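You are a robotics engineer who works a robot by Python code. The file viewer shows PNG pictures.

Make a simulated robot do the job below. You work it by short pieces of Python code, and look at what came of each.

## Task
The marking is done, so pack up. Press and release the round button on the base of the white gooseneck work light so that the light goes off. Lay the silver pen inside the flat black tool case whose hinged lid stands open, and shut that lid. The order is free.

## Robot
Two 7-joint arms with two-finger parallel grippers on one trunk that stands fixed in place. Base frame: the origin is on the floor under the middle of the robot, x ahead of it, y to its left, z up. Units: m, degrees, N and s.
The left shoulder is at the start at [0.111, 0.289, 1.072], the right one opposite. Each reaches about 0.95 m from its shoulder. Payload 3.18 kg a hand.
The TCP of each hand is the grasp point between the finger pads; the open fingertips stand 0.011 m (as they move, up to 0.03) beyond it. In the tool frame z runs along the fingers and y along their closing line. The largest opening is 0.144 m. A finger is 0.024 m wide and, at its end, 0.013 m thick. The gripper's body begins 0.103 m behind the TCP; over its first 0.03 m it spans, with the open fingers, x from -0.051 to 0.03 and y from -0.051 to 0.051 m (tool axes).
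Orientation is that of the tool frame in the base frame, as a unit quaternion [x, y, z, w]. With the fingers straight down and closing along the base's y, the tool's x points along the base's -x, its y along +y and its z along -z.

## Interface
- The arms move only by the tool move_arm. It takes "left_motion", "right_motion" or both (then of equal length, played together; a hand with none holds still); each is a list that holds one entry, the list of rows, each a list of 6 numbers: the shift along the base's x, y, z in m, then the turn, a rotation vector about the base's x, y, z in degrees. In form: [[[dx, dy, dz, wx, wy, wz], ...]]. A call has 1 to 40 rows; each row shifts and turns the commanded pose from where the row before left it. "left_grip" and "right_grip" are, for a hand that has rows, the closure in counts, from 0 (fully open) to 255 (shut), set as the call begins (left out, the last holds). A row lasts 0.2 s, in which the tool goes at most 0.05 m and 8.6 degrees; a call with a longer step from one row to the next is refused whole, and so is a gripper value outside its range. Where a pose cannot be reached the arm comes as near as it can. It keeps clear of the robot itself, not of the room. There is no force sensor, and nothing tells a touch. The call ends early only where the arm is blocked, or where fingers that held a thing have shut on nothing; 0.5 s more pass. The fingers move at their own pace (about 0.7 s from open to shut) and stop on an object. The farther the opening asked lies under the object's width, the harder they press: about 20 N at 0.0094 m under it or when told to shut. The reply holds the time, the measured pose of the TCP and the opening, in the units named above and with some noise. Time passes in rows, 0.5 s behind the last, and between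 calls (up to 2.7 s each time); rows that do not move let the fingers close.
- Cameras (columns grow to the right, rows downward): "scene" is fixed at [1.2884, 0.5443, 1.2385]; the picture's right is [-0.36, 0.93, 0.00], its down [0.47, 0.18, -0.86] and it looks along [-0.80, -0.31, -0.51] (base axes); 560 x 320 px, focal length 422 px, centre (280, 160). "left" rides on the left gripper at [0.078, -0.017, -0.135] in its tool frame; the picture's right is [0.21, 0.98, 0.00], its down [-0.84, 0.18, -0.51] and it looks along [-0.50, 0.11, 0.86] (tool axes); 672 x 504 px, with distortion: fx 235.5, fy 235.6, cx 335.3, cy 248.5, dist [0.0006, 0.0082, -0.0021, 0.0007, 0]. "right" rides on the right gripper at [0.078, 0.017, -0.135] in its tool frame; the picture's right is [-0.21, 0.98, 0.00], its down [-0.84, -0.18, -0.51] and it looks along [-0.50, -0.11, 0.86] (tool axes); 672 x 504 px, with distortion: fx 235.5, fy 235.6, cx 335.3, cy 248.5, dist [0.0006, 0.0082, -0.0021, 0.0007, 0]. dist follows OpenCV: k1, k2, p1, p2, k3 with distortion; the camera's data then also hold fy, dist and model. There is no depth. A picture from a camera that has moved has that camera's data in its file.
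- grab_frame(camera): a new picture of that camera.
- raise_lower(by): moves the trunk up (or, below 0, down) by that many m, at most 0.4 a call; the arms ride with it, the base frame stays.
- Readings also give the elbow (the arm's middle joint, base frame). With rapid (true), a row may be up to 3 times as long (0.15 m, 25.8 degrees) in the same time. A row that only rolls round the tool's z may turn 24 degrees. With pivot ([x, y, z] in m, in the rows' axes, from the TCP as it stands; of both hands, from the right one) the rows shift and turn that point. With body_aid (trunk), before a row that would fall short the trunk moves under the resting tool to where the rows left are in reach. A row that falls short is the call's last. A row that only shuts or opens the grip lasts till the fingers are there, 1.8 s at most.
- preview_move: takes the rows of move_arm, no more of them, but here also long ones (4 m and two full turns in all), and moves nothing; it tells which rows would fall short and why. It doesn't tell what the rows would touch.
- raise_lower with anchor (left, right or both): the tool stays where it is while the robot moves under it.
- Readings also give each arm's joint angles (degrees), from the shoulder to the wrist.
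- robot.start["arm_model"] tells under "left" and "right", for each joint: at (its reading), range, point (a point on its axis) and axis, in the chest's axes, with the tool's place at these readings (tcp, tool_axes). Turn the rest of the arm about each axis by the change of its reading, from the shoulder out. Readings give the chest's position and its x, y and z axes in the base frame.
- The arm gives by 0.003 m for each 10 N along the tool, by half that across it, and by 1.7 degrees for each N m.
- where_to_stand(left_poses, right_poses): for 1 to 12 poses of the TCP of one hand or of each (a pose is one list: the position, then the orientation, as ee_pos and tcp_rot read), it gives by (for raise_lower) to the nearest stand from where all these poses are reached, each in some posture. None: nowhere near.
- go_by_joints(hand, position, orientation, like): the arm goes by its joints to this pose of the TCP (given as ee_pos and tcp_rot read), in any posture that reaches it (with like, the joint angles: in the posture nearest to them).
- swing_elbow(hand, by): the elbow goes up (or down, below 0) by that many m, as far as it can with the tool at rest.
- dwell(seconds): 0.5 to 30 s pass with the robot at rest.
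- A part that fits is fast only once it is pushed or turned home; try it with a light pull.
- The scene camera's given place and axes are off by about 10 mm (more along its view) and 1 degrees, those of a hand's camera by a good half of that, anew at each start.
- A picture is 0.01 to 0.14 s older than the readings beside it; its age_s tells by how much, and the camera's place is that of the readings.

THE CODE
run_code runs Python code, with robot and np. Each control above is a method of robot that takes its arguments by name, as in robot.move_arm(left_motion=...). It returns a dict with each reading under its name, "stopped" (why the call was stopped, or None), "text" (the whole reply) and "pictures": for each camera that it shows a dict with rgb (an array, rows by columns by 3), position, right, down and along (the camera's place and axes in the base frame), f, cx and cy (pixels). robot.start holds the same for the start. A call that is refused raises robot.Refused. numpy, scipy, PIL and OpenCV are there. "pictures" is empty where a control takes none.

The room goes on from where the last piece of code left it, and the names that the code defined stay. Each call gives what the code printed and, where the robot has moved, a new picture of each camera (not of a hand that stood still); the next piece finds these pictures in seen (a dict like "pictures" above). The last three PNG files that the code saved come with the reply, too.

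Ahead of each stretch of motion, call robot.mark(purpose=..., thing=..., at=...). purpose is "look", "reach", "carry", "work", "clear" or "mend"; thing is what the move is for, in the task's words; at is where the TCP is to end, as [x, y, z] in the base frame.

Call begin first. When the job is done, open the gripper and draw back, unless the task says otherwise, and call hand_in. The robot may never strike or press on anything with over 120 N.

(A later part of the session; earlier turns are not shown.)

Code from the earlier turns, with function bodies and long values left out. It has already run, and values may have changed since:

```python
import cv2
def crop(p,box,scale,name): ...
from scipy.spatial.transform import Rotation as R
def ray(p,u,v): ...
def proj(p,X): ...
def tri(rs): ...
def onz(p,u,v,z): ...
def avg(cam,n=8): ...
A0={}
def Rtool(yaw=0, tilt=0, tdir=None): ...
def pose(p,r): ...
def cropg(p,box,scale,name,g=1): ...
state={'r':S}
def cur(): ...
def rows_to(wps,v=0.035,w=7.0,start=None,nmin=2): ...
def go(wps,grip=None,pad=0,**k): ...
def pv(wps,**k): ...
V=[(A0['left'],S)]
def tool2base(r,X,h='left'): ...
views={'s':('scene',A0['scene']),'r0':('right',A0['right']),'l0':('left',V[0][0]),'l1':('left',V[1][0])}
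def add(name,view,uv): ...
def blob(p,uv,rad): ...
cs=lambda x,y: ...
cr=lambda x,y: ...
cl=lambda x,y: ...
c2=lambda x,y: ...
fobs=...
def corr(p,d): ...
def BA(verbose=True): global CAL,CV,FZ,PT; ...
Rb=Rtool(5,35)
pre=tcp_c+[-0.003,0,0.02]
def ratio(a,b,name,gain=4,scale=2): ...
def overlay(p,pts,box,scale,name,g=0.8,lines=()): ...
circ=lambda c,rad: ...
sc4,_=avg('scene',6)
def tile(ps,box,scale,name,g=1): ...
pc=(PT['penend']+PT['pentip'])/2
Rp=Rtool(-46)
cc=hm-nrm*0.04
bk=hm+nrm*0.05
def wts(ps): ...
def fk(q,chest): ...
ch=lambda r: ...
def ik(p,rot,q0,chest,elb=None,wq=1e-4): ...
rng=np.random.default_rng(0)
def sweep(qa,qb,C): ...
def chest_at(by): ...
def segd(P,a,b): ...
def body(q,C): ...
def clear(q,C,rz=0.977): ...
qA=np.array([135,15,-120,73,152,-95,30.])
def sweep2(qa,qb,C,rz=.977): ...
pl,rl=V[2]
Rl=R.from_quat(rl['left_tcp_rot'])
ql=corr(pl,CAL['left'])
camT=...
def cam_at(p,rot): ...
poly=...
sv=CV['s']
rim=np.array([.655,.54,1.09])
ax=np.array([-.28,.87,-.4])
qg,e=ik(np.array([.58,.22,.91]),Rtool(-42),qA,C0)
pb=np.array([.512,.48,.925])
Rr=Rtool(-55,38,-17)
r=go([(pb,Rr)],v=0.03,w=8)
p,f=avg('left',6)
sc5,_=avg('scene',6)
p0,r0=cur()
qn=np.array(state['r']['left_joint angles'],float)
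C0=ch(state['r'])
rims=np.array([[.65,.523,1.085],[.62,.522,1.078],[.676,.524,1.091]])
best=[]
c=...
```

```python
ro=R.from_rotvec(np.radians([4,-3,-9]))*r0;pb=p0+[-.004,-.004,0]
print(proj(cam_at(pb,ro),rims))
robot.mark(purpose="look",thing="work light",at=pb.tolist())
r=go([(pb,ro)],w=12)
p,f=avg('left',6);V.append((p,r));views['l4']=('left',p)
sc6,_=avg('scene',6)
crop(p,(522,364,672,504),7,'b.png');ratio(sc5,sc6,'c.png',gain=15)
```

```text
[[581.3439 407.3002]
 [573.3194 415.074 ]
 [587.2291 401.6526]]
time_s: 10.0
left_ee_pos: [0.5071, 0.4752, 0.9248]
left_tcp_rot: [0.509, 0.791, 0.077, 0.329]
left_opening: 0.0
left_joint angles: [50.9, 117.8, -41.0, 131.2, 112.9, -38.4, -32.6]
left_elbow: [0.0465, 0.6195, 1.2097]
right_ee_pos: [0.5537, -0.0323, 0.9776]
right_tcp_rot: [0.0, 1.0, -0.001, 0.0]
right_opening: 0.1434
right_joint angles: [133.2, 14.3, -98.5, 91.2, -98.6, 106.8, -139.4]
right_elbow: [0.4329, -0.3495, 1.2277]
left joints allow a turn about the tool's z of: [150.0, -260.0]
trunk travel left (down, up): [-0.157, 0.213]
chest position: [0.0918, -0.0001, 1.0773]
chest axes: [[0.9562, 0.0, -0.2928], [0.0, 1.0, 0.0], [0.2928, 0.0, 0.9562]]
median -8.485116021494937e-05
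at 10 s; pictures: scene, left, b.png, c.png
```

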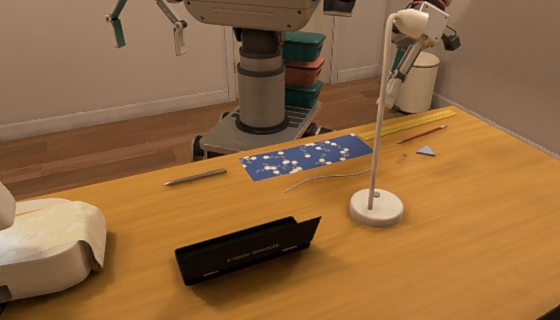

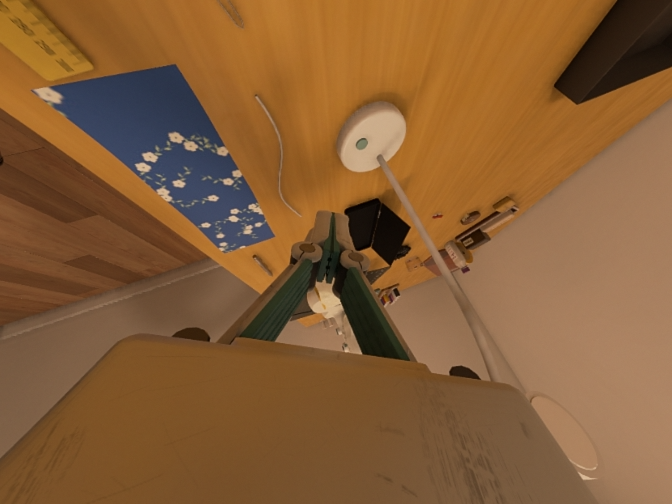

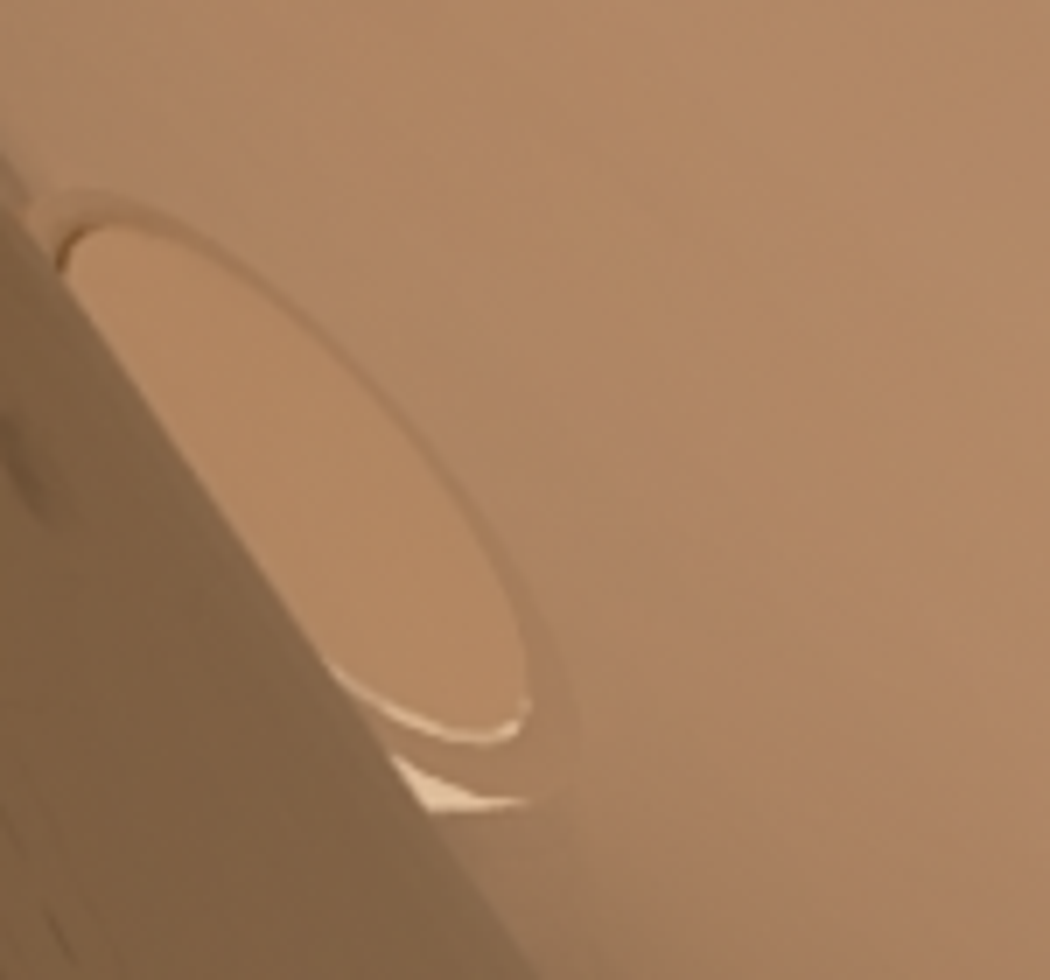

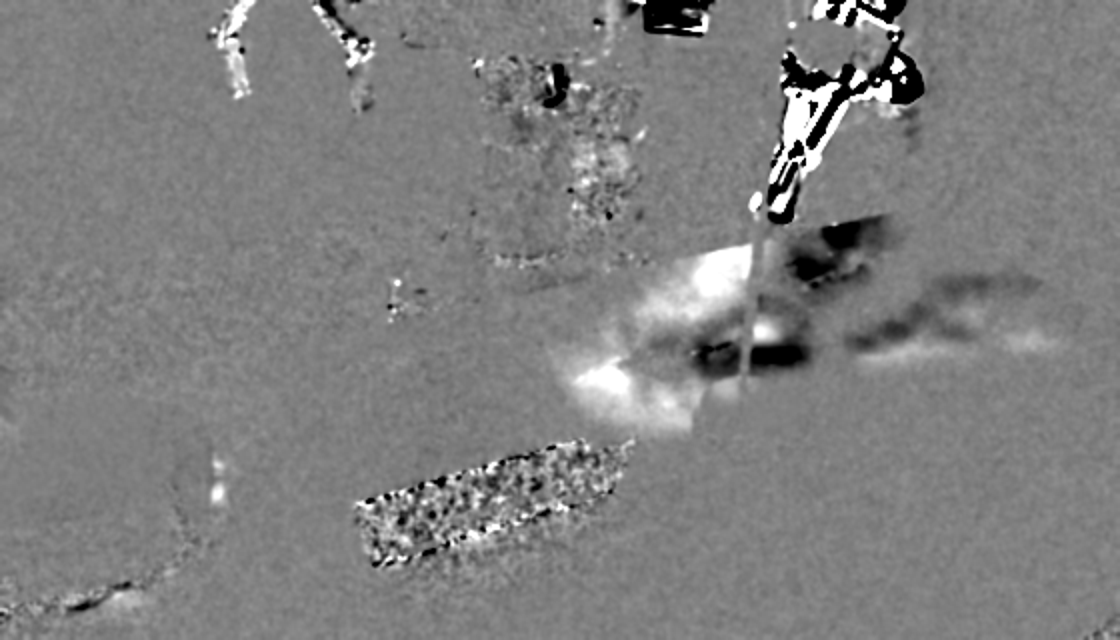

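```python
c4=corr(V[4][0],CAL['left'])
lens,e=tri([ray(c4,565,433),ray(CV['s'],422.4,26.4)]);print(lens,e)
def clear(q,C,rz=0.977):
    P,rad=body(q,C)
    dl=min((segd(P,[.676,.487,.76],[.668,.483,1.05])-rad-.006).min(),(segd(P,[.668,.483,1.05],[lens[0]+.015,.482,1.09])-rad-.012).min(),(np.linalg.norm(P-(lens+[.007,-.02,.01]),axis=1)-rad-.033).min())
    return dl,(P[:,2]-rad).min()-.745,(segd(P,[.553,-.032,rz],[.553,-.032,rz+.27])-rad-.08).min()
qn=np.array(state['r']['left_joint angles'],float);C0=ch(state['r'])
print(clear(qn,C0))
for gp,gr in [([.58,.22,.91],Rtool(-46)),([.58,.2,.88],Rtool(-46)),([.6,.18,.88],Rtool(-46)),([.63,.17,.88],Rtool(-46,8,-46)),([.66,.145,.88],Rtool(-46,10,-46)),([.66,.145,.88],Rp),([.679,.128,.88],Rp)]:
    for q0 in (qA,qA+[8,-5,-12,0,8,8,-5]):
        qg,e=ik(np.array(gp),gr,q0,C0);print(gp,qg.round(),fk(qg,C0)[0][3].round(2),sweep2(qn,qg,C0))
for by in (-.04,-.05,-.06):
    C=chest_at(by);print('by',by)
    u=np.array([.698,-.716,0])
    for nm,p_,ro in [('pen',[pc[0],pc[1],.777],Rp),('case',cc+u*.012+[0,0,.02],Rtool(-46,12,44)),('caseup',cc+u*.012+[0,0,.06],Rtool(-46,12,44)),('back',bk+u*.05+[0,0,.115],Rtool(-46,20,44))]:
        for q0 in (qA,):
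            q,e=ik(np.array(p_),ro,q0,C);print('  ',nm,q.round(),round(e,3),fk(q,C)[0][3].round(2),np.round(clear(q,C,.977+by),3))
```

```text
[0.5775 0.5208 1.0691] [0.0008921987118751026, 0.0008921987118754253]
(np.float64(0.061661454204647165), np.float64(0.14547971711191798), np.float64(0.3989296337808331))
[0.58, 0.22, 0.91] [ 143.   35. -123.  104.  142.  -88.   36.] [0.38 0.48 1.24] [0.054 0.05  0.006 0.083 0.103]
[0.58, 0.22, 0.91] [ 152.   29. -137.  104.  147.  -77.   26.] [0.36 0.44 1.29] [0.071 0.048 0.017 0.085 0.099]
[0.58, 0.2, 0.88] [ 139.   32. -123.  104.  138.  -84.   38.] [0.39 0.46 1.23] [0.045 0.032 0.014 0.07  0.083]
[0.58, 0.2, 0.88] [ 148.   26. -137.  104.  144.  -72.   28.] [0.38 0.43 1.28] [0.065 0.032 0.024 0.069 0.079]
[0.6, 0.18, 0.88] [ 138.   28. -123.   99.  140.  -84.   36.] [0.41 0.44 1.23] [0.051 0.036 0.008 0.066 0.067]
[0.6, 0.18, 0.88] [ 146.   22. -135.   99.  146.  -73.   27.] [0.39 0.41 1.27] [0.064 0.037 0.018 0.065 0.065]
[0.63, 0.17, 0.88] [ 135.   31. -120.   98.  133.  -77.   34.] [0.41 0.45 1.21] [0.05  0.033 0.003 0.07  0.074]
[0.63, 0.17, 0.88] [ 144.   25. -134.   98.  140.  -66.   24.] [0.39 0.42 1.26] [0.057 0.033 0.016 0.069 0.073]
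[0.66, 0.145, 0.88] [ 133.   27. -119.   91.  133.  -76.   31.] [0.42 0.43 1.21] [ 0.057  0.038 -0.004  0.064  0.064]
[0.66, 0.145, 0.88] [ 142.   21. -133.   91.  142.  -65.   22.] [0.41 0.4  1.25] [0.06  0.039 0.01  0.063 0.064]
[0.66, 0.145, 0.88] [ 133.   19. -122.   82.  144.  -87.   31.] [0.43 0.38 1.21] [ 0.074  0.059 -0.006  0.043  0.057]
[0.66, 0.145, 0.88] [ 140.   14. -133.   82.  152.  -78.   22.] [0.42 0.36 1.25] [0.08  0.063 0.008 0.04  0.057]
[0.679, 0.128, 0.88] [ 131.   15. -121.   75.  146.  -89.   29.] [0.44 0.36 1.2 ] [ 0.085  0.069 -0.008  0.033  0.054]
[0.679, 0.128, 0.88] [ 137.   11. -133.   75.  154.  -81.   21.] [0.43 0.33 1.24] [0.089 0.074 0.008 0.028 0.054]
by -0.04
   pen [ 146.   23. -119.   97.  132.  -82.   43.] 0.0 [0.52 0.4  1.14] [ 0.033 -0.003  0.054]
   case [ 141.   26. -122.   68.  127.  -85.   16.] 0.0 [0.52 0.42 1.11] [0.005 0.002 0.241]
   caseup [ 144.   26. -121.   67.  130.  -90.   17.] 0.0 [0.52 0.42 1.13] [0.015 0.042 0.241]
   back [ 140.   13. -124.   34.  134.  -93.   -0.] 0.0 [0.54 0.34 1.11] [0.069 0.098 0.227]
by -0.05
   pen [ 150.   24. -117.  100.  132.  -83.   45.] 0.0 [0.53 0.41 1.13] [ 0.021 -0.003  0.054]
   case [ 145.   28. -121.   72.  126.  -87.   19.] 0.0 [0.53 0.44 1.1 ] [-0.008  0.002  0.241]
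   caseup [ 149.   28. -120.   71.  130.  -91.   20.] 0.0 [0.52 0.44 1.12] [0.002 0.042 0.241]
   back [ 146.   16. -123.   42.  132.  -93.    4.] 0.0 [0.55 0.36 1.12] [0.048 0.098 0.243]
by -0.06
   pen [ 154.   25. -116.  102.  133.  -84.   47.] 0.0 [0.54 0.42 1.13] [ 0.01  -0.003  0.054]
   case [ 150.   30. -120.   76.  125.  -89.   22.] 0.0 [0.53 0.45 1.1 ] [-0.021  0.002  0.241]
   caseup [ 153.   30. -119.   75.  129.  -93.   22.] 0.0 [0.53 0.45 1.12] [-0.01   0.042  0.241]
   back [ 150.   19. -118.   47.  129.  -96.    8.] 0.0 [0.55 0.38 1.11] [0.028 0.098 0.254]
at 10 s; pictures: none, as the robot has not moved
```

```python
qg,e=ik(np.array([.58,.2,.88]),Rp,qA+[8,-5,-12,0,8,8,-5],C0)
for t in np.linspace(0,1,9):
    q=qn+(qg-qn)*t;a,_=fk(q,C0);print(round(t,2),a[3].round(2),a[5].round(2),a[7].round(2),np.round(clear(q,C0),3))
for gp,gr in [([.52,.2,.88],Rtool(-46)),([.55,.19,.88],Rtool(-46,10,-20)),([.6,.17,.88],Rtool(-46,15,-10)),([.62,.16,.88],Rtool(-46,20,-10)),([.57,.17,.88],Rtool(-46,15,-10)),([.56,.18,.88],Rtool(-46,20,-10))]:
    for q0 in (qA,qA+[8,-5,-12,0,8,8,-5]):
        qg,e=ik(np.array(gp),gr,q0,C0);print(gp,qg.round(),fk(qg,C0)[0][3].round(2),sweep2(qn,qg,C0))
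for by in (0,-.015,-.03):
    C=chest_at(by);print('by',by)
    for nm,p_,ro in [('pen',[pc[0],pc[1],.777],Rp),('case',cc+u*.012+[-.005,-.005,.02],Rtool(-46,15,44)),('caseup',cc+u*.012+[-.01,-.01,.06],Rtool(-46,15,44)),('back',bk+u*.02+[-.01,-.01,.115],Rtool(-46,25,20))]:
        for q0 in (qA+[8,-5,-12,0,8,8,-5],):
            q,e=ik(np.array(p_),ro,q0,C);print('  ',nm,q.round(),round(e,3),fk(q,C)[0][3].round(2),np.round(clear(q,C,.977+by),3))
```

```text
0.0 [0.05 0.62 1.21] [0.36 0.53 1.12] [0.51 0.47 0.92] [0.062 0.145 0.399]
0.12 [0.07 0.64 1.14] [0.38 0.53 1.08] [0.52 0.44 0.89] [0.061 0.115 0.373]
0.25 [0.12 0.65 1.08] [0.42 0.51 1.04] [0.54 0.38 0.87] [0.055 0.092 0.316]
0.38 [0.18 0.65 1.05] [0.47 0.47 1.03] [0.55 0.3  0.86] [0.031 0.081 0.247]
0.5 [0.25 0.62 1.05] [0.51 0.41 1.03] [0.56 0.23 0.85] [0.029 0.076 0.183]
0.62 [0.32 0.59 1.08] [0.54 0.34 1.04] [0.55 0.18 0.85] [0.056 0.073 0.139]
0.75 [0.36 0.54 1.14] [0.56 0.28 1.06] [0.55 0.15 0.85] [0.065 0.069 0.101]
0.88 [0.39 0.49 1.2 ] [0.57 0.23 1.09] [0.56 0.16 0.85] [0.101 0.073 0.08 ]
1.0 [0.38 0.43 1.28] [0.58 0.2  1.13] [0.58 0.2  0.88] [0.16  0.1   0.083]
[0.52, 0.2, 0.88] [ 143.   36. -124.  116.  136.  -82.   45.] [0.37 0.48 1.24] [0.035 0.015 0.039 0.086 0.084]
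[0.52, 0.2, 0.88] [ 153.   29. -137.  116.  140.  -69.   34.] [0.36 0.45 1.29] [0.066 0.017 0.045 0.084 0.076]
[0.55, 0.19, 0.88] [ 141.   39. -121.  119.  123.  -77.   49.] [0.37 0.5  1.22] [0.032 0.013 0.043 0.088 0.081]
[0.55, 0.19, 0.88] [ 152.   31. -136.  119.  127.  -62.   39.] [0.35 0.46 1.28] [0.058 0.013 0.048 0.087 0.075]
[0.6, 0.17, 0.88] [ 138.   34. -120.  113.  117.  -75.   49.] [0.39 0.47 1.22] [0.038 0.02  0.032 0.081 0.058]
[0.6, 0.17, 0.88] [ 149.   26. -135.  113.  121.  -59.   41.] [0.37 0.43 1.28] [0.06  0.02  0.039 0.081 0.054]
[0.62, 0.16, 0.88] [ 136.   34. -118.  112.  110.  -74.   52.] [0.4  0.47 1.21] [0.041 0.023 0.033 0.079 0.051]
[0.62, 0.16, 0.88] [ 147.   27. -133.  112.  113.  -58.   46.] [0.38 0.43 1.27] [0.055 0.021 0.039 0.08  0.049]
[0.57, 0.17, 0.88] [ 139.   36. -119.  118.  116.  -76.   54.] [0.38 0.48 1.22] [0.034 0.014 0.044 0.087 0.058]
[0.57, 0.17, 0.88] [ 151.   28. -134.  118.  119.  -60.   46.] [0.37 0.44 1.28] [0.056 0.014 0.049 0.087 0.054]
[0.56, 0.18, 0.88] [ 137.   40. -117.  125.  108.  -78.   60.] [0.37 0.5  1.21] [0.033 0.014 0.058 0.087 0.073]
[0.56, 0.18, 0.88] [ 148.   35. -130.  125.  108.  -64.   56.] [0.36 0.48 1.26] [0.044 0.011 0.06  0.089 0.071]
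by 0
   pen [ 129.   10. -136.   76.  145.  -69.   20.] 0.0 [0.46 0.33 1.18] [ 0.141 -0.003  0.054]
   case [ 116.    8. -140.   36.  144.  -77.   -3.] 0.0 [0.47 0.32 1.11] [0.113 0.002 0.193]
   caseup [ 121.    9. -139.   40.  144.  -80.   -1.] 0.0 [0.47 0.33 1.14] [0.114 0.042 0.192]
   back [ 119.   11. -138.   27.  144.  -71.  -14.] 0.0 [0.47 0.33 1.13] [0.09  0.098 0.225]
by -0.015
   pen [ 141.   13. -135.   86.  142.  -68.   26.] 0.0 [0.48 0.35 1.19] [ 0.118 -0.003  0.054]
   case [ 133.   15. -140.   57.  137.  -73.    6.] 0.0 [0.5  0.36 1.14] [0.077 0.002 0.215]
   caseup [ 137.   15. -139.   59.  139.  -76.    7.] 0.0 [0.49 0.37 1.16] [0.088 0.042 0.211]
   back [ 137.   19. -138.   51.  133.  -66.   -3.] 0.0 [0.48 0.39 1.17] [0.065 0.098 0.258]
by -0.03
   pen [ 150.   15. -133.   93.  140.  -68.   30.] 0.0 [0.5  0.36 1.19] [ 0.1   -0.003  0.054]
   case [ 143.   19. -139.   67.  133.  -72.   11.] 0.0 [0.51 0.39 1.15] [0.056 0.002 0.222]
   caseup [ 147.   19. -138.   69.  136.  -76.   12.] 0.0 [0.5  0.39 1.17] [0.07  0.042 0.215]
   back [ 148.   23. -137.   62.  129.  -67.    3.] 0.0 [0.49 0.41 1.18] [0.052 0.098 0.271]
at 10 s; pictures: none, as the robot has not moved
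```

```python
gp=np.array([.57,.18,.88]);gr=Rtool(-46,15,-10)
qg,e=ik(gp,gr,qA+[8,-5,-12,0,8,8,-5],C0);print(qg,sweep2(qn,qg,C0))
robot.mark(purpose="reach",thing="silver pen",at=[float(pc[0]),float(pc[1]),0.778])
r=robot.go_by_joints(hand='left',position=gp.tolist(),orientation=gr.as_quat().tolist(),like=qg.tolist());state['r']=r;print(r['text'])
p,f=avg('left',6);V.append((p,r));views['l5']=('left',p)
sc7,_=avg('scene',6);ratio(A0['scene'],sc7,'c.png',gain=4)
crop(p,(0,0,672,504),2,'a.png')
```

```text
[ 150.7861   30.0847 -133.9874  118.9519  118.315   -60.7509   45.6593] [0.056 0.015 0.049 0.086 0.064]
time_s: 14.7
left_ee_pos: [0.5697, 0.1794, 0.8814]
left_tcp_rot: [0.388, 0.912, 0.029, 0.13]
left_opening: 0.0
left_joint angles: [149.7, 31.1, -132.7, 119.1, 117.5, -62.1, 46.6]
left_elbow: [0.3623, 0.4571, 1.2741]
right_ee_pos: [0.5536, -0.0323, 0.9776]
right_tcp_rot: [0.0, 1.0, -0.001, 0.0]
right_opening: 0.1434
right_joint angles: [133.0, 14.3, -98.2, 91.2, -99.0, 107.1, -139.4]
right_elbow: [0.4364, -0.3509, 1.2259]
trunk travel left (down, up): [-0.157, 0.213]
chest position: [0.0918, -0.0001, 1.0772]
chest axes: [[0.9561, 0.0, -0.2929], [0.0, 1.0, 0.0], [0.2929, 0.0, 0.9561]]
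median -0.0009613166274469446
at 15 s; pictures: scene, left, c.png, a.png
```

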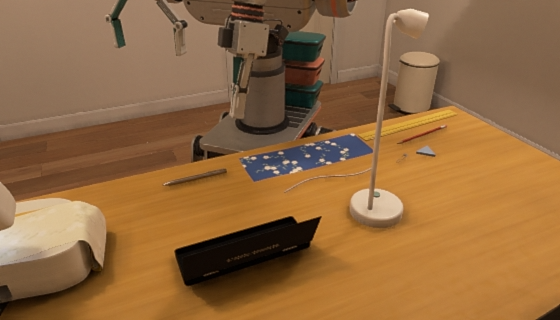

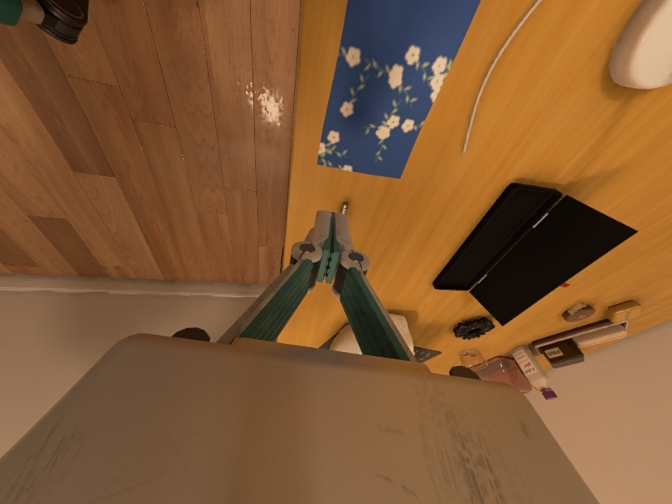

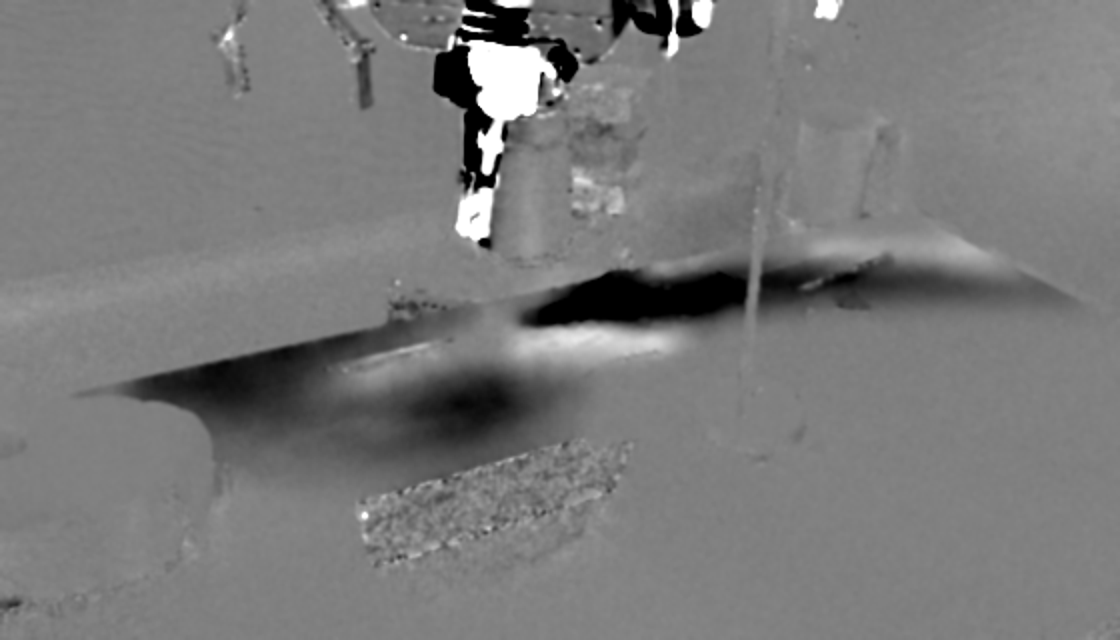

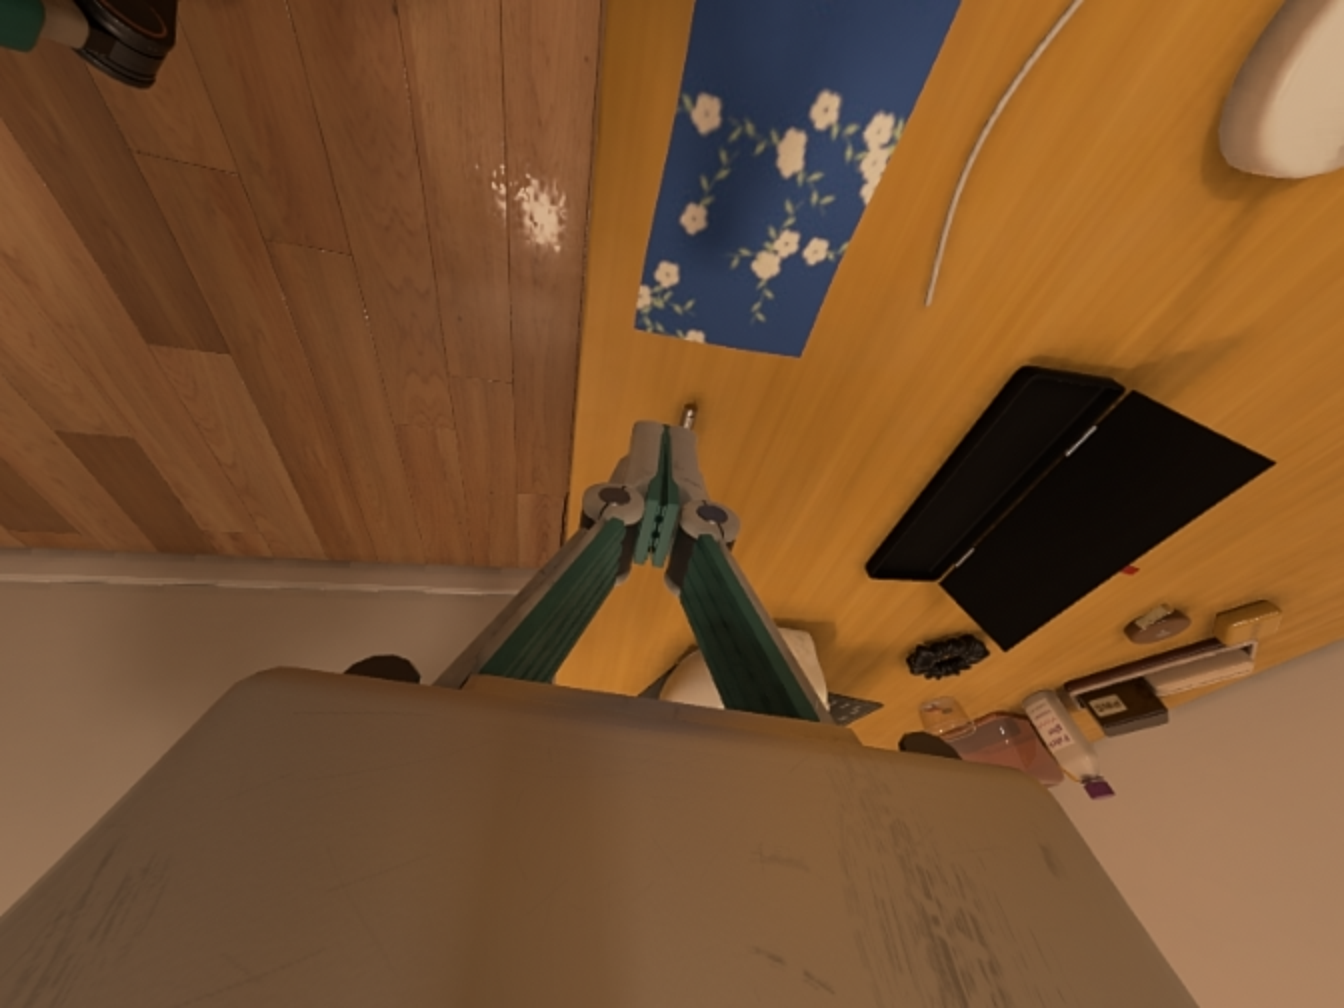

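```python
for vn_,rad in (('l3',7),('l4',6),('l5',12)):
    c=corr(views[vn_][1],CAL['left'])
    for n in ['f1','f2','f3','f4','f5','f6','f7','f9']:
        if vn_!='l5' and n in('f3','f4'):continue
        uv=proj(c,PT[n])[0]
        if 15<uv[0]<657 and 15<uv[1]<330:
            b=blob(c,uv,rad+(3 if n in('f9','f6') else 0));add(n,vn_,b)
for k,xy in dict(clothA=(802,358),clothB=(634,328),string=(928,306),penend=(691,406),lidTL=(1276,463),lidTR=(1006,652),lidBL=(1134,390),lidBR=(940,584)).items():add(k,'l5',c2(*xy))
for k,xy in dict(clothA=(516,464),clothC=(377,73),button=(721,311),pole=(749,342),pentip=(494,546)).items():add(k,'l3',c2(*xy))
BA()
cropg(V[5][0],(420,165,650,335),6,'a.png',0.4)
```

```text
rms 0.4893927028116405 {'scene': array([ 0.001 ,  0.0068, -0.0087, -0.0139,  0.0095,  0.0086]), 'left': array([ 0.0064,  0.0028, -0.007 ,  0.0004, -0.0088, -0.0007]), 'right': array([-0.0024, -0.0015,  0.0061, -0.0102,  0.006 , -0.0008])} [0.0117 0.01   0.0295] [0.0003 0.0011 0.0014]
f1 [0.5145 0.2552 0.7469] [0.0006 0.0005 0.0011] {'l0': 0.1, 'l1': 0.0, 's': 0.1, 'r0': 0.1, 'l3': 0.1, 'l4': 0.1, 'l5': 0.3}
f2 [0.5444 0.2308 0.7469] [0.0006 0.0005 0.0012] {'l0': 0.1, 'l1': 0.2, 's': 0.2, 'r0': 0.2, 'l3': 0.1, 'l4': 0.1, 'l5': 0.7}
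f3 [0.5477 0.2801 0.7471] [0.0006 0.0005 0.0012] {'l0': 0.2, 'l1': 0.1, 's': 0.1, 'r0': 0.1, 'l5': 0.1}
f4 [0.5426 0.298  0.7471] [0.0006 0.0005 0.0012] {'l0': 0.1, 'l1': 0.0, 's': 0.0, 'r0': 0.1, 'l5': 0.1}
f5 [0.5054 0.3169 0.7473] [0.0006 0.0005 0.0011] {'l0': 0.1, 'l1': 0.1, 's': 0.2, 'r0': 0.2, 'l3': 0.1, 'l4': 0.1}
f6 [0.4628 0.3298 0.747 ] [0.0007 0.0008 0.0014] {'l0': 0.1, 's': 0.0, 'l3': 0.1, 'l4': 0.1}
f7 [0.5128 0.3525 0.7471] [0.0007 0.0006 0.0013] {'l0': 0.1, 'l1': 0.1, 's': 0.1, 'l3': 0.1, 'l4': 0.2}
f9 [0.4608 0.3877 0.7474] [0.0007 0.0007 0.0015] {'l0': 0.1, 'l1': 0.1, 'l3': 0.1, 'l4': 0.3}
clothA [0.644  0.2453 0.7467] [0.0008 0.0006 0.0012] {'s': 0.7, 'r0': 0.3, 'l0': 0.5, 'l1': 0.1, 'l5': 0.8, 'l3': 0.3}
clothB [0.5706 0.1756 0.7466] [0.0007 0.0006 0.0012] {'s': 0.3, 'r0': 0.4, 'l1': 0.3, 'l5': 0.1}
string [0.6574 0.3171 0.7482] [0.0008 0.0006 0.0012] {'s': 0.3, 'r0': 0.6, 'l0': 0.2, 'l1': 0.1, 'l2': 0.1, 'l5': 0.5}
pentip [0.7244 0.0809 0.7523] [0.0009 0.0008 0.0013] {'s': 0.1, 'r0': 0.2, 'l1': 0.1, 'l3': 0.3}
button [0.6292 0.49   0.7687] [0.0011 0.0006 0.0012] {'s': 0.1, 'l0': 0.1, 'l1': 0.1, 'l2': 0.1, 'l3': 0.3}
pole [0.6758 0.4868 0.7656] [0.0014 0.0008 0.0014] {'s': 0.2, 'l0': 0.6, 'l3': 0.4}
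ch1 [0.4094 0.5462 0.7514] [0.0008 0.0008 0.0017] {'s': 0.3, 'l0': 0.4, 'l1': 0.1}
ch2 [0.3721 0.567  0.752 ] [0.0011 0.0011 0.0019] {'s': 0.3, 'l0': 0.2}
ch3 [0.4084 0.5882 0.7524] [0.0008 0.001  0.0017] {'s': 0.4, 'l0': 0.3, 'l1': 0.0}
pencil [0.3822 0.4999 0.7504] [0.0011 0.0011 0.0018] {'s': 0.5, 'l0': 0.3}
clothC [0.4331 0.4586 0.747 ] [0.0008 0.0006 0.0017] {'l1': 0.8, 'l0': 0.8, 'l3': 0.4}
string2 [0.4921 0.4681 0.7583] [0.0078 0.0023 0.0164] {'l1': 0.0, 'l0': 0.1}
lidTL [0.8067 0.4304 0.832 ] [0.0014 0.0008 0.0012] {'l2': 0.4, 's': 0.2, 'l5': 0.1}
lidTR [0.9535 0.2804 0.832 ] [0.0014 0.001  0.0013] {'l2': 0.1, 'l1': 0.5, 's': 0.1, 'l5': 0.4}
lidBL [0.7893 0.413  0.762 ] [0.0013 0.0008 0.0013] {'l2': 0.2, 'l1': 0.2, 'r0': 0.1, 'l5': 0.2}
lidBR [0.9367 0.2625 0.7629] [0.0028 0.0012 0.0017] {'l2': 0.2, 'l1': 0.1, 'l5': 0.2}
penend [0.6307 0.1754 0.7513] [0.0007 0.0006 0.0012] {'s': 0.2, 'r0': 0.1, 'l0': 0.6, 'l1': 0.3, 'l5': 0.5}
[array([0.9, 0.8]), array([0.9, 0.4]), array([-1.2, -0.5]), array([-1. ,  0.4]), array([-0.6,  0.3]), array([-0.4, -0.2]), array([-0.1, -0.3]), array([-0.1,  0.1]), array([0.8, 0.3]), array([-0. , -0.2]), array([0.6, 0.2]), array([-0.9, -0.7]), array([0.1, 0.2]), array([-1.4,  0.2])]
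at 15 s; pictures: a.png
```

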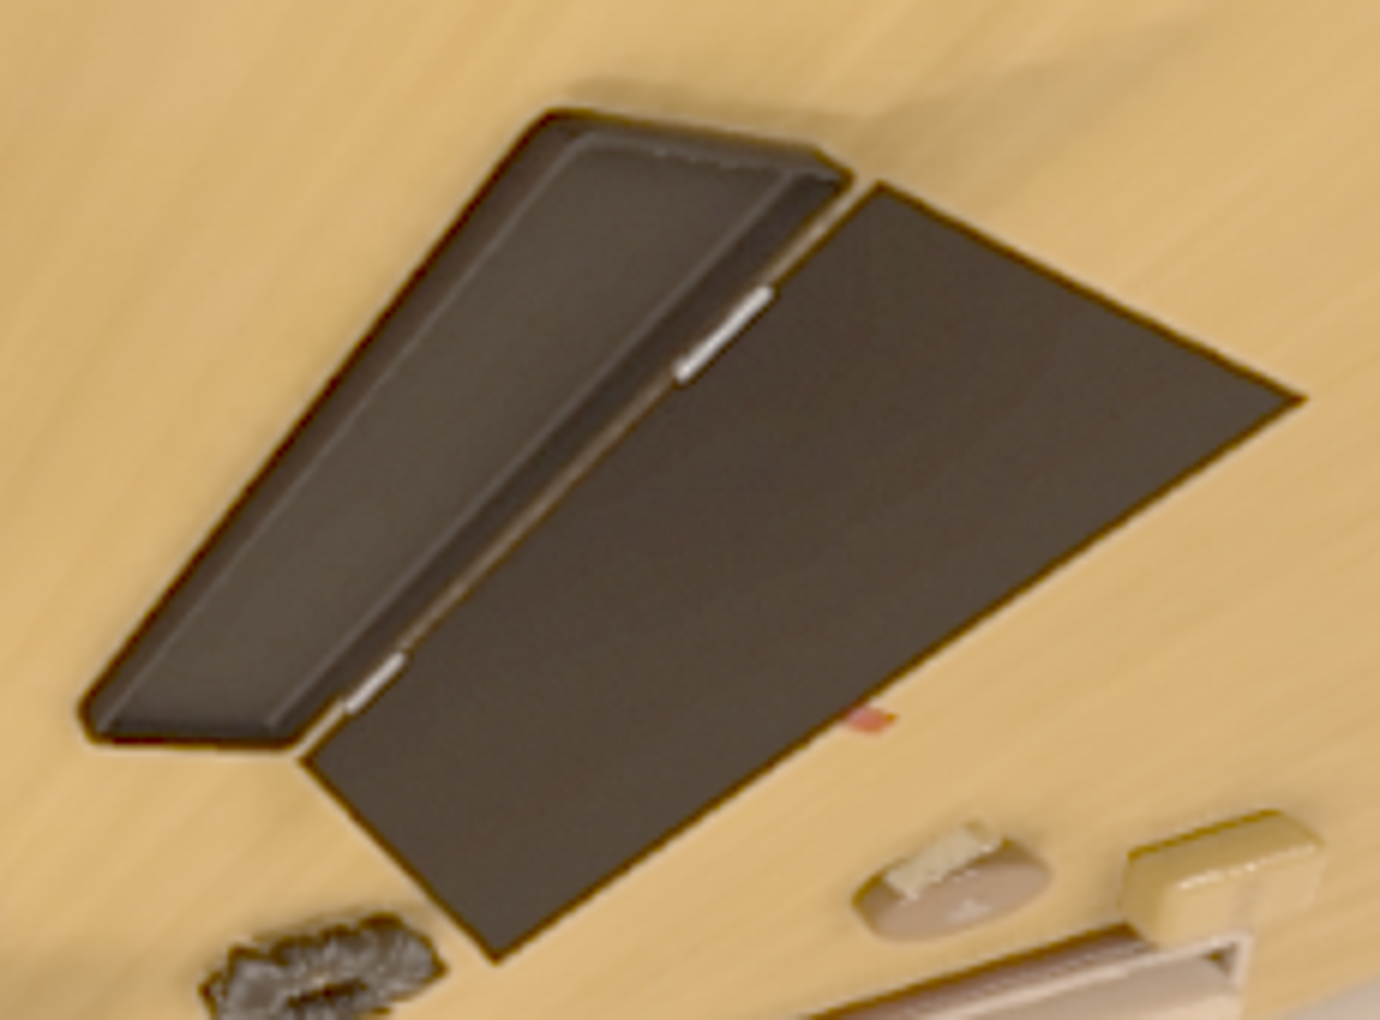

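```python
pc=(PT['penend']+PT['pentip'])/2;pu=PT['penend']-PT['pentip'];pu[2]=0;pu/=np.linalg.norm(pu)
yawp=np.degrees(np.arctan2(pu[1],pu[0]))-180;Rp=Rtool(yawp);print(yawp)
g=pc+pu*0.002;g[2]=0.7785
robot.mark(purpose="reach",thing="silver pen",at=g.tolist())
w=[(g+[-.02,.01,.055],Rtool(yawp,3,-10)),(g+[0,0,.025],Rp)]
t=robot.preview_move(left_motion=[rows_to(w+[(g,Rp)])])['text'];print(t)
if 'every row' in t:
    r=go(w,grip=195,v=0.028)
    p,f=avg('left',6);V.append((p,r));views['l6']=('left',p)
    c=corr(p,CAL['left'])
    overlay(c,[[PT['penend'],PT['pentip'],pc],tool2base(r,[[sx*.0117,sy*r['left_opening']/2,.03] for sx in(1,-1) for sy in (1,-1)])],(260,110,420,290),6,'a.png')
```

```text
-45.20936539094225
every row is in reach
time_s: 16.6
left_ee_pos: [0.6778, 0.1291, 0.8031]
left_tcp_rot: [0.383, 0.924, -0.001, -0.003]
left_opening: 0.034
left_joint angles: [123.0, 16.3, -119.6, 76.2, 136.5, -83.9, 31.1]
left_elbow: [0.4567, 0.3654, 1.1535]
right_ee_pos: [0.5536, -0.0323, 0.978]
right_tcp_rot: [0.0, 1.0, -0.001, 0.0]
right_opening: 0.1434
right_joint angles: [133.1, 14.3, -98.1, 91.2, -99.0, 107.2, -139.4]
right_elbow: [0.4364, -0.3509, 1.2259]
left joints allow a turn about the tool's z of: [240.0, -160.0]
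trunk travel left (down, up): [-0.157, 0.213]
chest position: [0.092, -0.0001, 1.0769]
chest axes: [[0.9558, 0.0, -0.294], [0.0, 1.0, 0.0], [0.294, 0.0, 0.9558]]
at 17 s; pictures: scene, left, a.png
```

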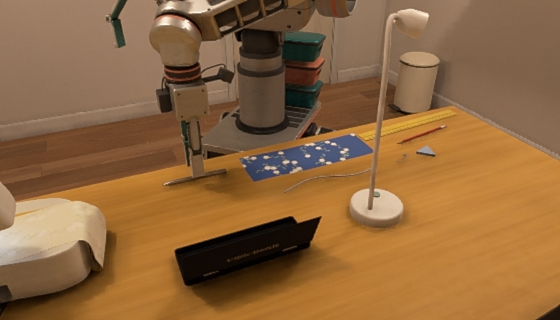

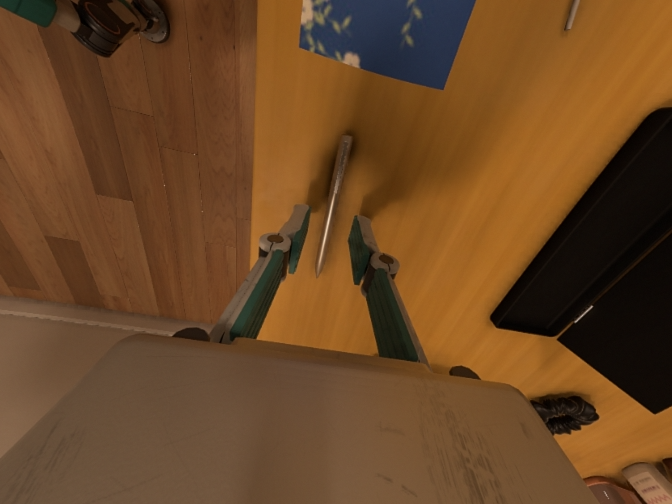

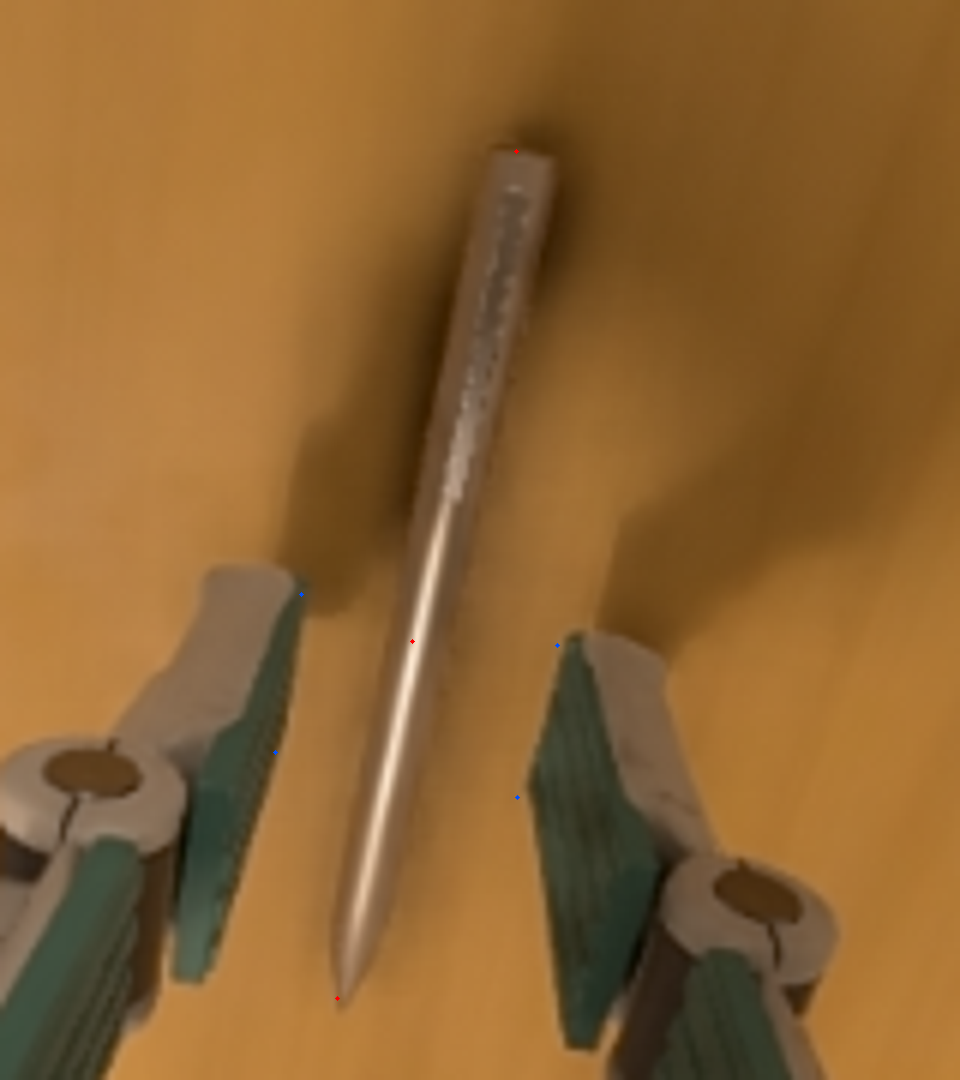

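```python
c6=lambda x,y:(260+x/6,110+y/6)
add('pentip','l6',c6(340,1008));add('penend','l6',c6(522,152));add('clothA','l6',(444.3,90));add('clothB','l6',(298.8,48));
import inspect
# let the shut tip's reach float: part-open tips (about the farthest reach) take the 0.03 prior
fobs_old=list(fobs)
fobs=[f for f in fobs_old if not f[5]]+[('l6',V[6][1],'left',1,-.0172,1,c6(305,578)),('l6',V[6][1],'left',1,.0172,1,c6(568,632)),('l6',V[6][1],'left',-1,.0172,1,c6(528,785))]
BA()
c=CV['l2'];r2=V[2][1]
for z in (.024,.026,.028,.03):print(z,proj(c,tool2base(r2,[FZ[0],0,z])),'obs (333.4,212.5)',proj(CV['s'],tool2base(r2,[FZ[0],0,z])),(320+293/5,924/5))
sc8,_=avg('scene',6);r6=V[6][1]
overlay(corr(sc8,CAL['scene']),[[PT['penend'],PT['pentip']],tool2base(r6,[[sx*.0117,sy,.03] for sx in(1,-1) for sy in (.017,-.017,.029)])],(155,135,240,195),12,'a.png')
```

```text
rms 0.5344947800810419 {'scene': array([ 0.0022,  0.0053, -0.009 , -0.0151,  0.008 ,  0.0083]), 'left': array([ 0.0062,  0.0029, -0.0068, -0.0006, -0.0086, -0.0018]), 'right': array([-0.0025, -0.0016,  0.0057, -0.0119,  0.0065, -0.0008])} [0.0117 0.0096 0.0332] [0.0003 0.0012 0.0018]
f1 [0.5148 0.2551 0.7475] [0.0005 0.0005 0.0011] {'l0': 0.1, 'l1': 0.0, 's': 0.1, 'r0': 0.1, 'l3': 0.1, 'l4': 0.1, 'l5': 0.2}
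f2 [0.5448 0.2308 0.7475] [0.0005 0.0005 0.0011] {'l0': 0.1, 'l1': 0.2, 's': 0.2, 'r0': 0.2, 'l3': 0.1, 'l4': 0.2, 'l5': 0.6}
f3 [0.548  0.28   0.7477] [0.0006 0.0005 0.0011] {'l0': 0.2, 'l1': 0.0, 's': 0.1, 'r0': 0.1, 'l5': 0.1}
f4 [0.5429 0.2979 0.7477] [0.0006 0.0005 0.0011] {'l0': 0.1, 'l1': 0.0, 's': 0.0, 'r0': 0.1, 'l5': 0.1}
f5 [0.5057 0.3168 0.7478] [0.0006 0.0005 0.001 ] {'l0': 0.1, 'l1': 0.1, 's': 0.2, 'r0': 0.2, 'l3': 0.0, 'l4': 0.1}
f6 [0.4631 0.3297 0.7476] [0.0006 0.0008 0.0013] {'l0': 0.1, 's': 0.0, 'l3': 0.1, 'l4': 0.1}
f7 [0.513  0.3524 0.7477] [0.0007 0.0006 0.0012] {'l0': 0.1, 'l1': 0.1, 's': 0.1, 'l3': 0.1, 'l4': 0.2}
f9 [0.461  0.3875 0.7479] [0.0007 0.0006 0.0015] {'l0': 0.1, 'l1': 0.1, 'l3': 0.0, 'l4': 0.3}
clothA [0.6441 0.2458 0.7478] [0.0006 0.0005 0.0011] {'s': 0.6, 'r0': 0.8, 'l0': 0.6, 'l1': 0.2, 'l5': 0.6, 'l3': 0.4, 'l6': 0.6}
clothB [0.571  0.1756 0.7471] [0.0005 0.0004 0.0011] {'s': 0.3, 'r0': 0.3, 'l1': 0.2, 'l5': 0.0, 'l6': 0.0}
string [0.6577 0.3172 0.7487] [0.0007 0.0005 0.0011] {'s': 0.2, 'r0': 0.6, 'l0': 0.1, 'l1': 0.1, 'l2': 0.1, 'l5': 0.4}
pentip [0.7253 0.0807 0.7532] [0.0008 0.0007 0.0013] {'s': 0.3, 'r0': 0.5, 'l1': 0.2, 'l3': 0.2, 'l6': 0.7}
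button [0.6291 0.4898 0.7692] [0.0012 0.0006 0.0012] {'s': 0.1, 'l0': 0.1, 'l1': 0.2, 'l2': 0.1, 'l3': 0.4}
pole [0.6755 0.4867 0.7662] [0.0014 0.0008 0.0014] {'s': 0.2, 'l0': 0.6, 'l3': 0.5}
ch1 [0.4095 0.5458 0.7518] [0.0008 0.0008 0.0017] {'s': 0.2, 'l0': 0.4, 'l1': 0.1}
ch2 [0.3723 0.5665 0.7525] [0.0011 0.0011 0.0018] {'s': 0.3, 'l0': 0.2}
ch3 [0.4085 0.5876 0.7528] [0.0009 0.001  0.0017] {'s': 0.3, 'l0': 0.3, 'l1': 0.0}
pencil [0.3824 0.4995 0.7508] [0.0011 0.0011 0.0018] {'s': 0.5, 'l0': 0.3}
clothC [0.4333 0.4583 0.7475] [0.0008 0.0006 0.0017] {'l1': 0.7, 'l0': 0.8, 'l3': 0.4}
string2 [0.492  0.4678 0.7592] [0.0078 0.0023 0.0163] {'l1': 0.0, 'l0': 0.1}
lidTL [0.8063 0.4305 0.8325] [0.0014 0.0008 0.0011] {'l2': 0.4, 's': 0.2, 'l5': 0.2}
lidTR [0.9533 0.2807 0.8328] [0.0014 0.0009 0.0013] {'l2': 0.1, 'l1': 0.5, 's': 0.0, 'l5': 0.3}
lidBL [0.7894 0.413  0.7626] [0.0013 0.0007 0.0012] {'l2': 0.2, 'l1': 0.1, 'r0': 0.2, 'l5': 0.3}
lidBR [0.9364 0.263  0.7639] [0.0028 0.0011 0.0016] {'l2': 0.3, 'l1': 0.1, 'l5': 0.2}
penend [0.631  0.1753 0.7519] [0.0005 0.0005 0.0012] {'s': 0.2, 'r0': 0.1, 'l0': 0.7, 'l1': 0.4, 'l5': 0.5, 'l6': 0.2}
[array([1. , 0.5]), array([1. , 0.3]), array([-0.7, -0.4]), array([-0.5,  0.6]), array([-0.4, -0.3]), array([-0.1, -0.3]), array([-0.1,  0. ]), array([0.9, 0.2]), array([ 0.2, -0.1]), array([0.8, 0.3]), array([-0.8, -0.6]), array([0.2, 0.9]), array([-1. ,  0.4]), array([-1.1,  0.1])]
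0.024 [[331.255 214.992]] obs (333.4,212.5) [[377.5648 182.4409]] (378.6, 184.8)
0.026 [[331.3157 213.976 ]] obs (333.4,212.5) [[377.416  183.5038]] (378.6, 184.8)
0.028 [[331.3753 212.9793]] obs (333.4,212.5) [[377.2671 184.567 ]] (378.6, 184.8)
0.03 [[331.4338 212.0013]] obs (333.4,212.5) [[377.1182 185.6305]] (378.6, 184.8)
at 17 s; pictures: a.png
```

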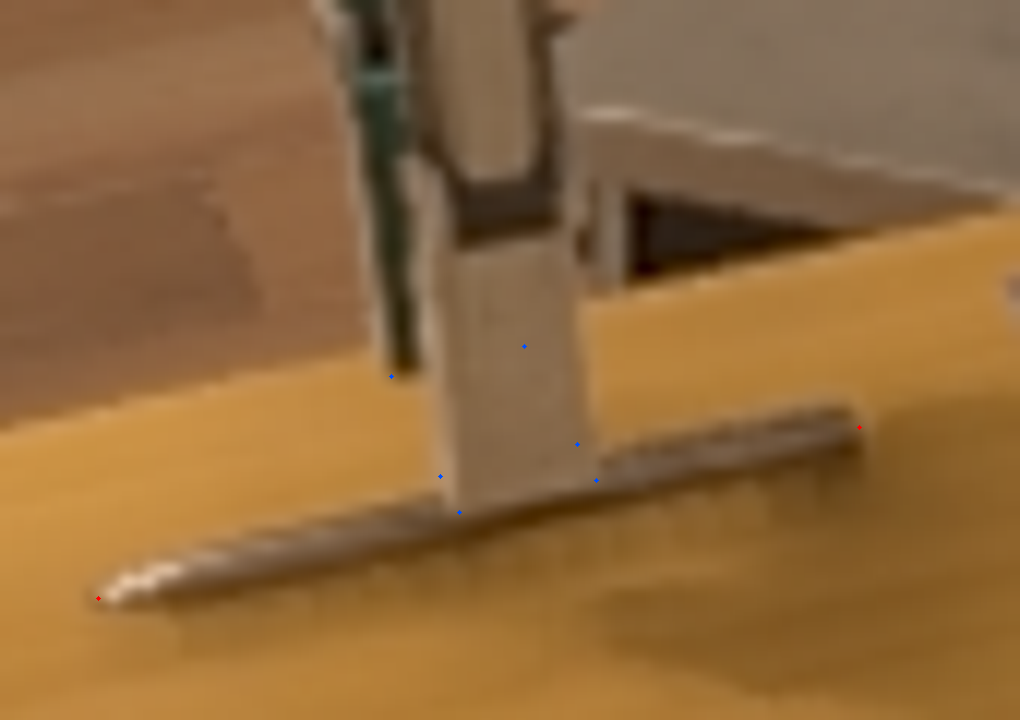

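```python
pc=(PT['penend']+PT['pentip'])/2
g=pc+pu*0.002;g[2]=0.7795
r=go([(g,Rp)],v=0.012)
r=robot.move_arm(left_motion=[[[0]*6]],left_grip=255);state['r']=r;print(r['text'])
p,f=avg('left',4);V.append((p,r))
cropg(p,(260,90,420,300),5,'a.png',0.8)
sc9,_=avg('scene',4);cropg(sc9,(155,135,240,195),12,'b.png',0.8)
```

```text
time_s: 17.7
left_ee_pos: [0.6758, 0.1311, 0.7802]
left_tcp_rot: [0.384, 0.924, -0.001, -0.001]
left_opening: 0.0339
left_joint angles: [120.8, 16.4, -119.9, 76.5, 133.6, -81.7, 31.0]
left_elbow: [0.463, 0.3624, 1.1412]
right_ee_pos: [0.5534, -0.0323, 0.978]
right_tcp_rot: [0.0, 1.0, -0.001, 0.0]
right_opening: 0.1434
right_joint angles: [133.1, 14.3, -98.2, 91.2, -99.0, 107.1, -139.4]
right_elbow: [0.4364, -0.3509, 1.2259]
left joints allow a turn about the tool's z of: [220.0, -160.0]
trunk travel left (down, up): [-0.157, 0.213]
chest position: [0.0917, -0.0001, 1.077]
chest axes: [[0.9559, 0.0, -0.2935], [0.0, 1.0, 0.0], [0.2935, 0.0, 0.9559]]
time_s: 18.7
left_ee_pos: [0.6755, 0.1304, 0.7775]
left_tcp_rot: [0.384, 0.924, 0.0, -0.001]
left_opening: 0.0099
left_joint angles: [120.9, 16.4, -119.9, 76.7, 133.3, -81.4, 31.2]
left_elbow: [0.46, 0.364, 1.1426]
right_ee_pos: [0.5537, -0.0322, 0.9776]
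right_tcp_rot: [0.0, 1.0, -0.001, 0.0]
right_opening: 0.1434
right_joint angles: [133.1, 14.3, -98.1, 91.2, -99.0, 107.2, -139.4]
right_elbow: [0.4364, -0.3509, 1.2259]
left joints allow a turn about the tool's z of: [220.0, -160.0]
trunk travel left (down, up): [-0.157, 0.213]
chest position: [0.0922, -0.0001, 1.0767]
chest axes: [[0.9556, 0.0, -0.2947], [0.0, 1.0, 0.0], [0.2947, 0.0, 0.9556]]
at 19 s; pictures: scene, left, a.png, b.png
```

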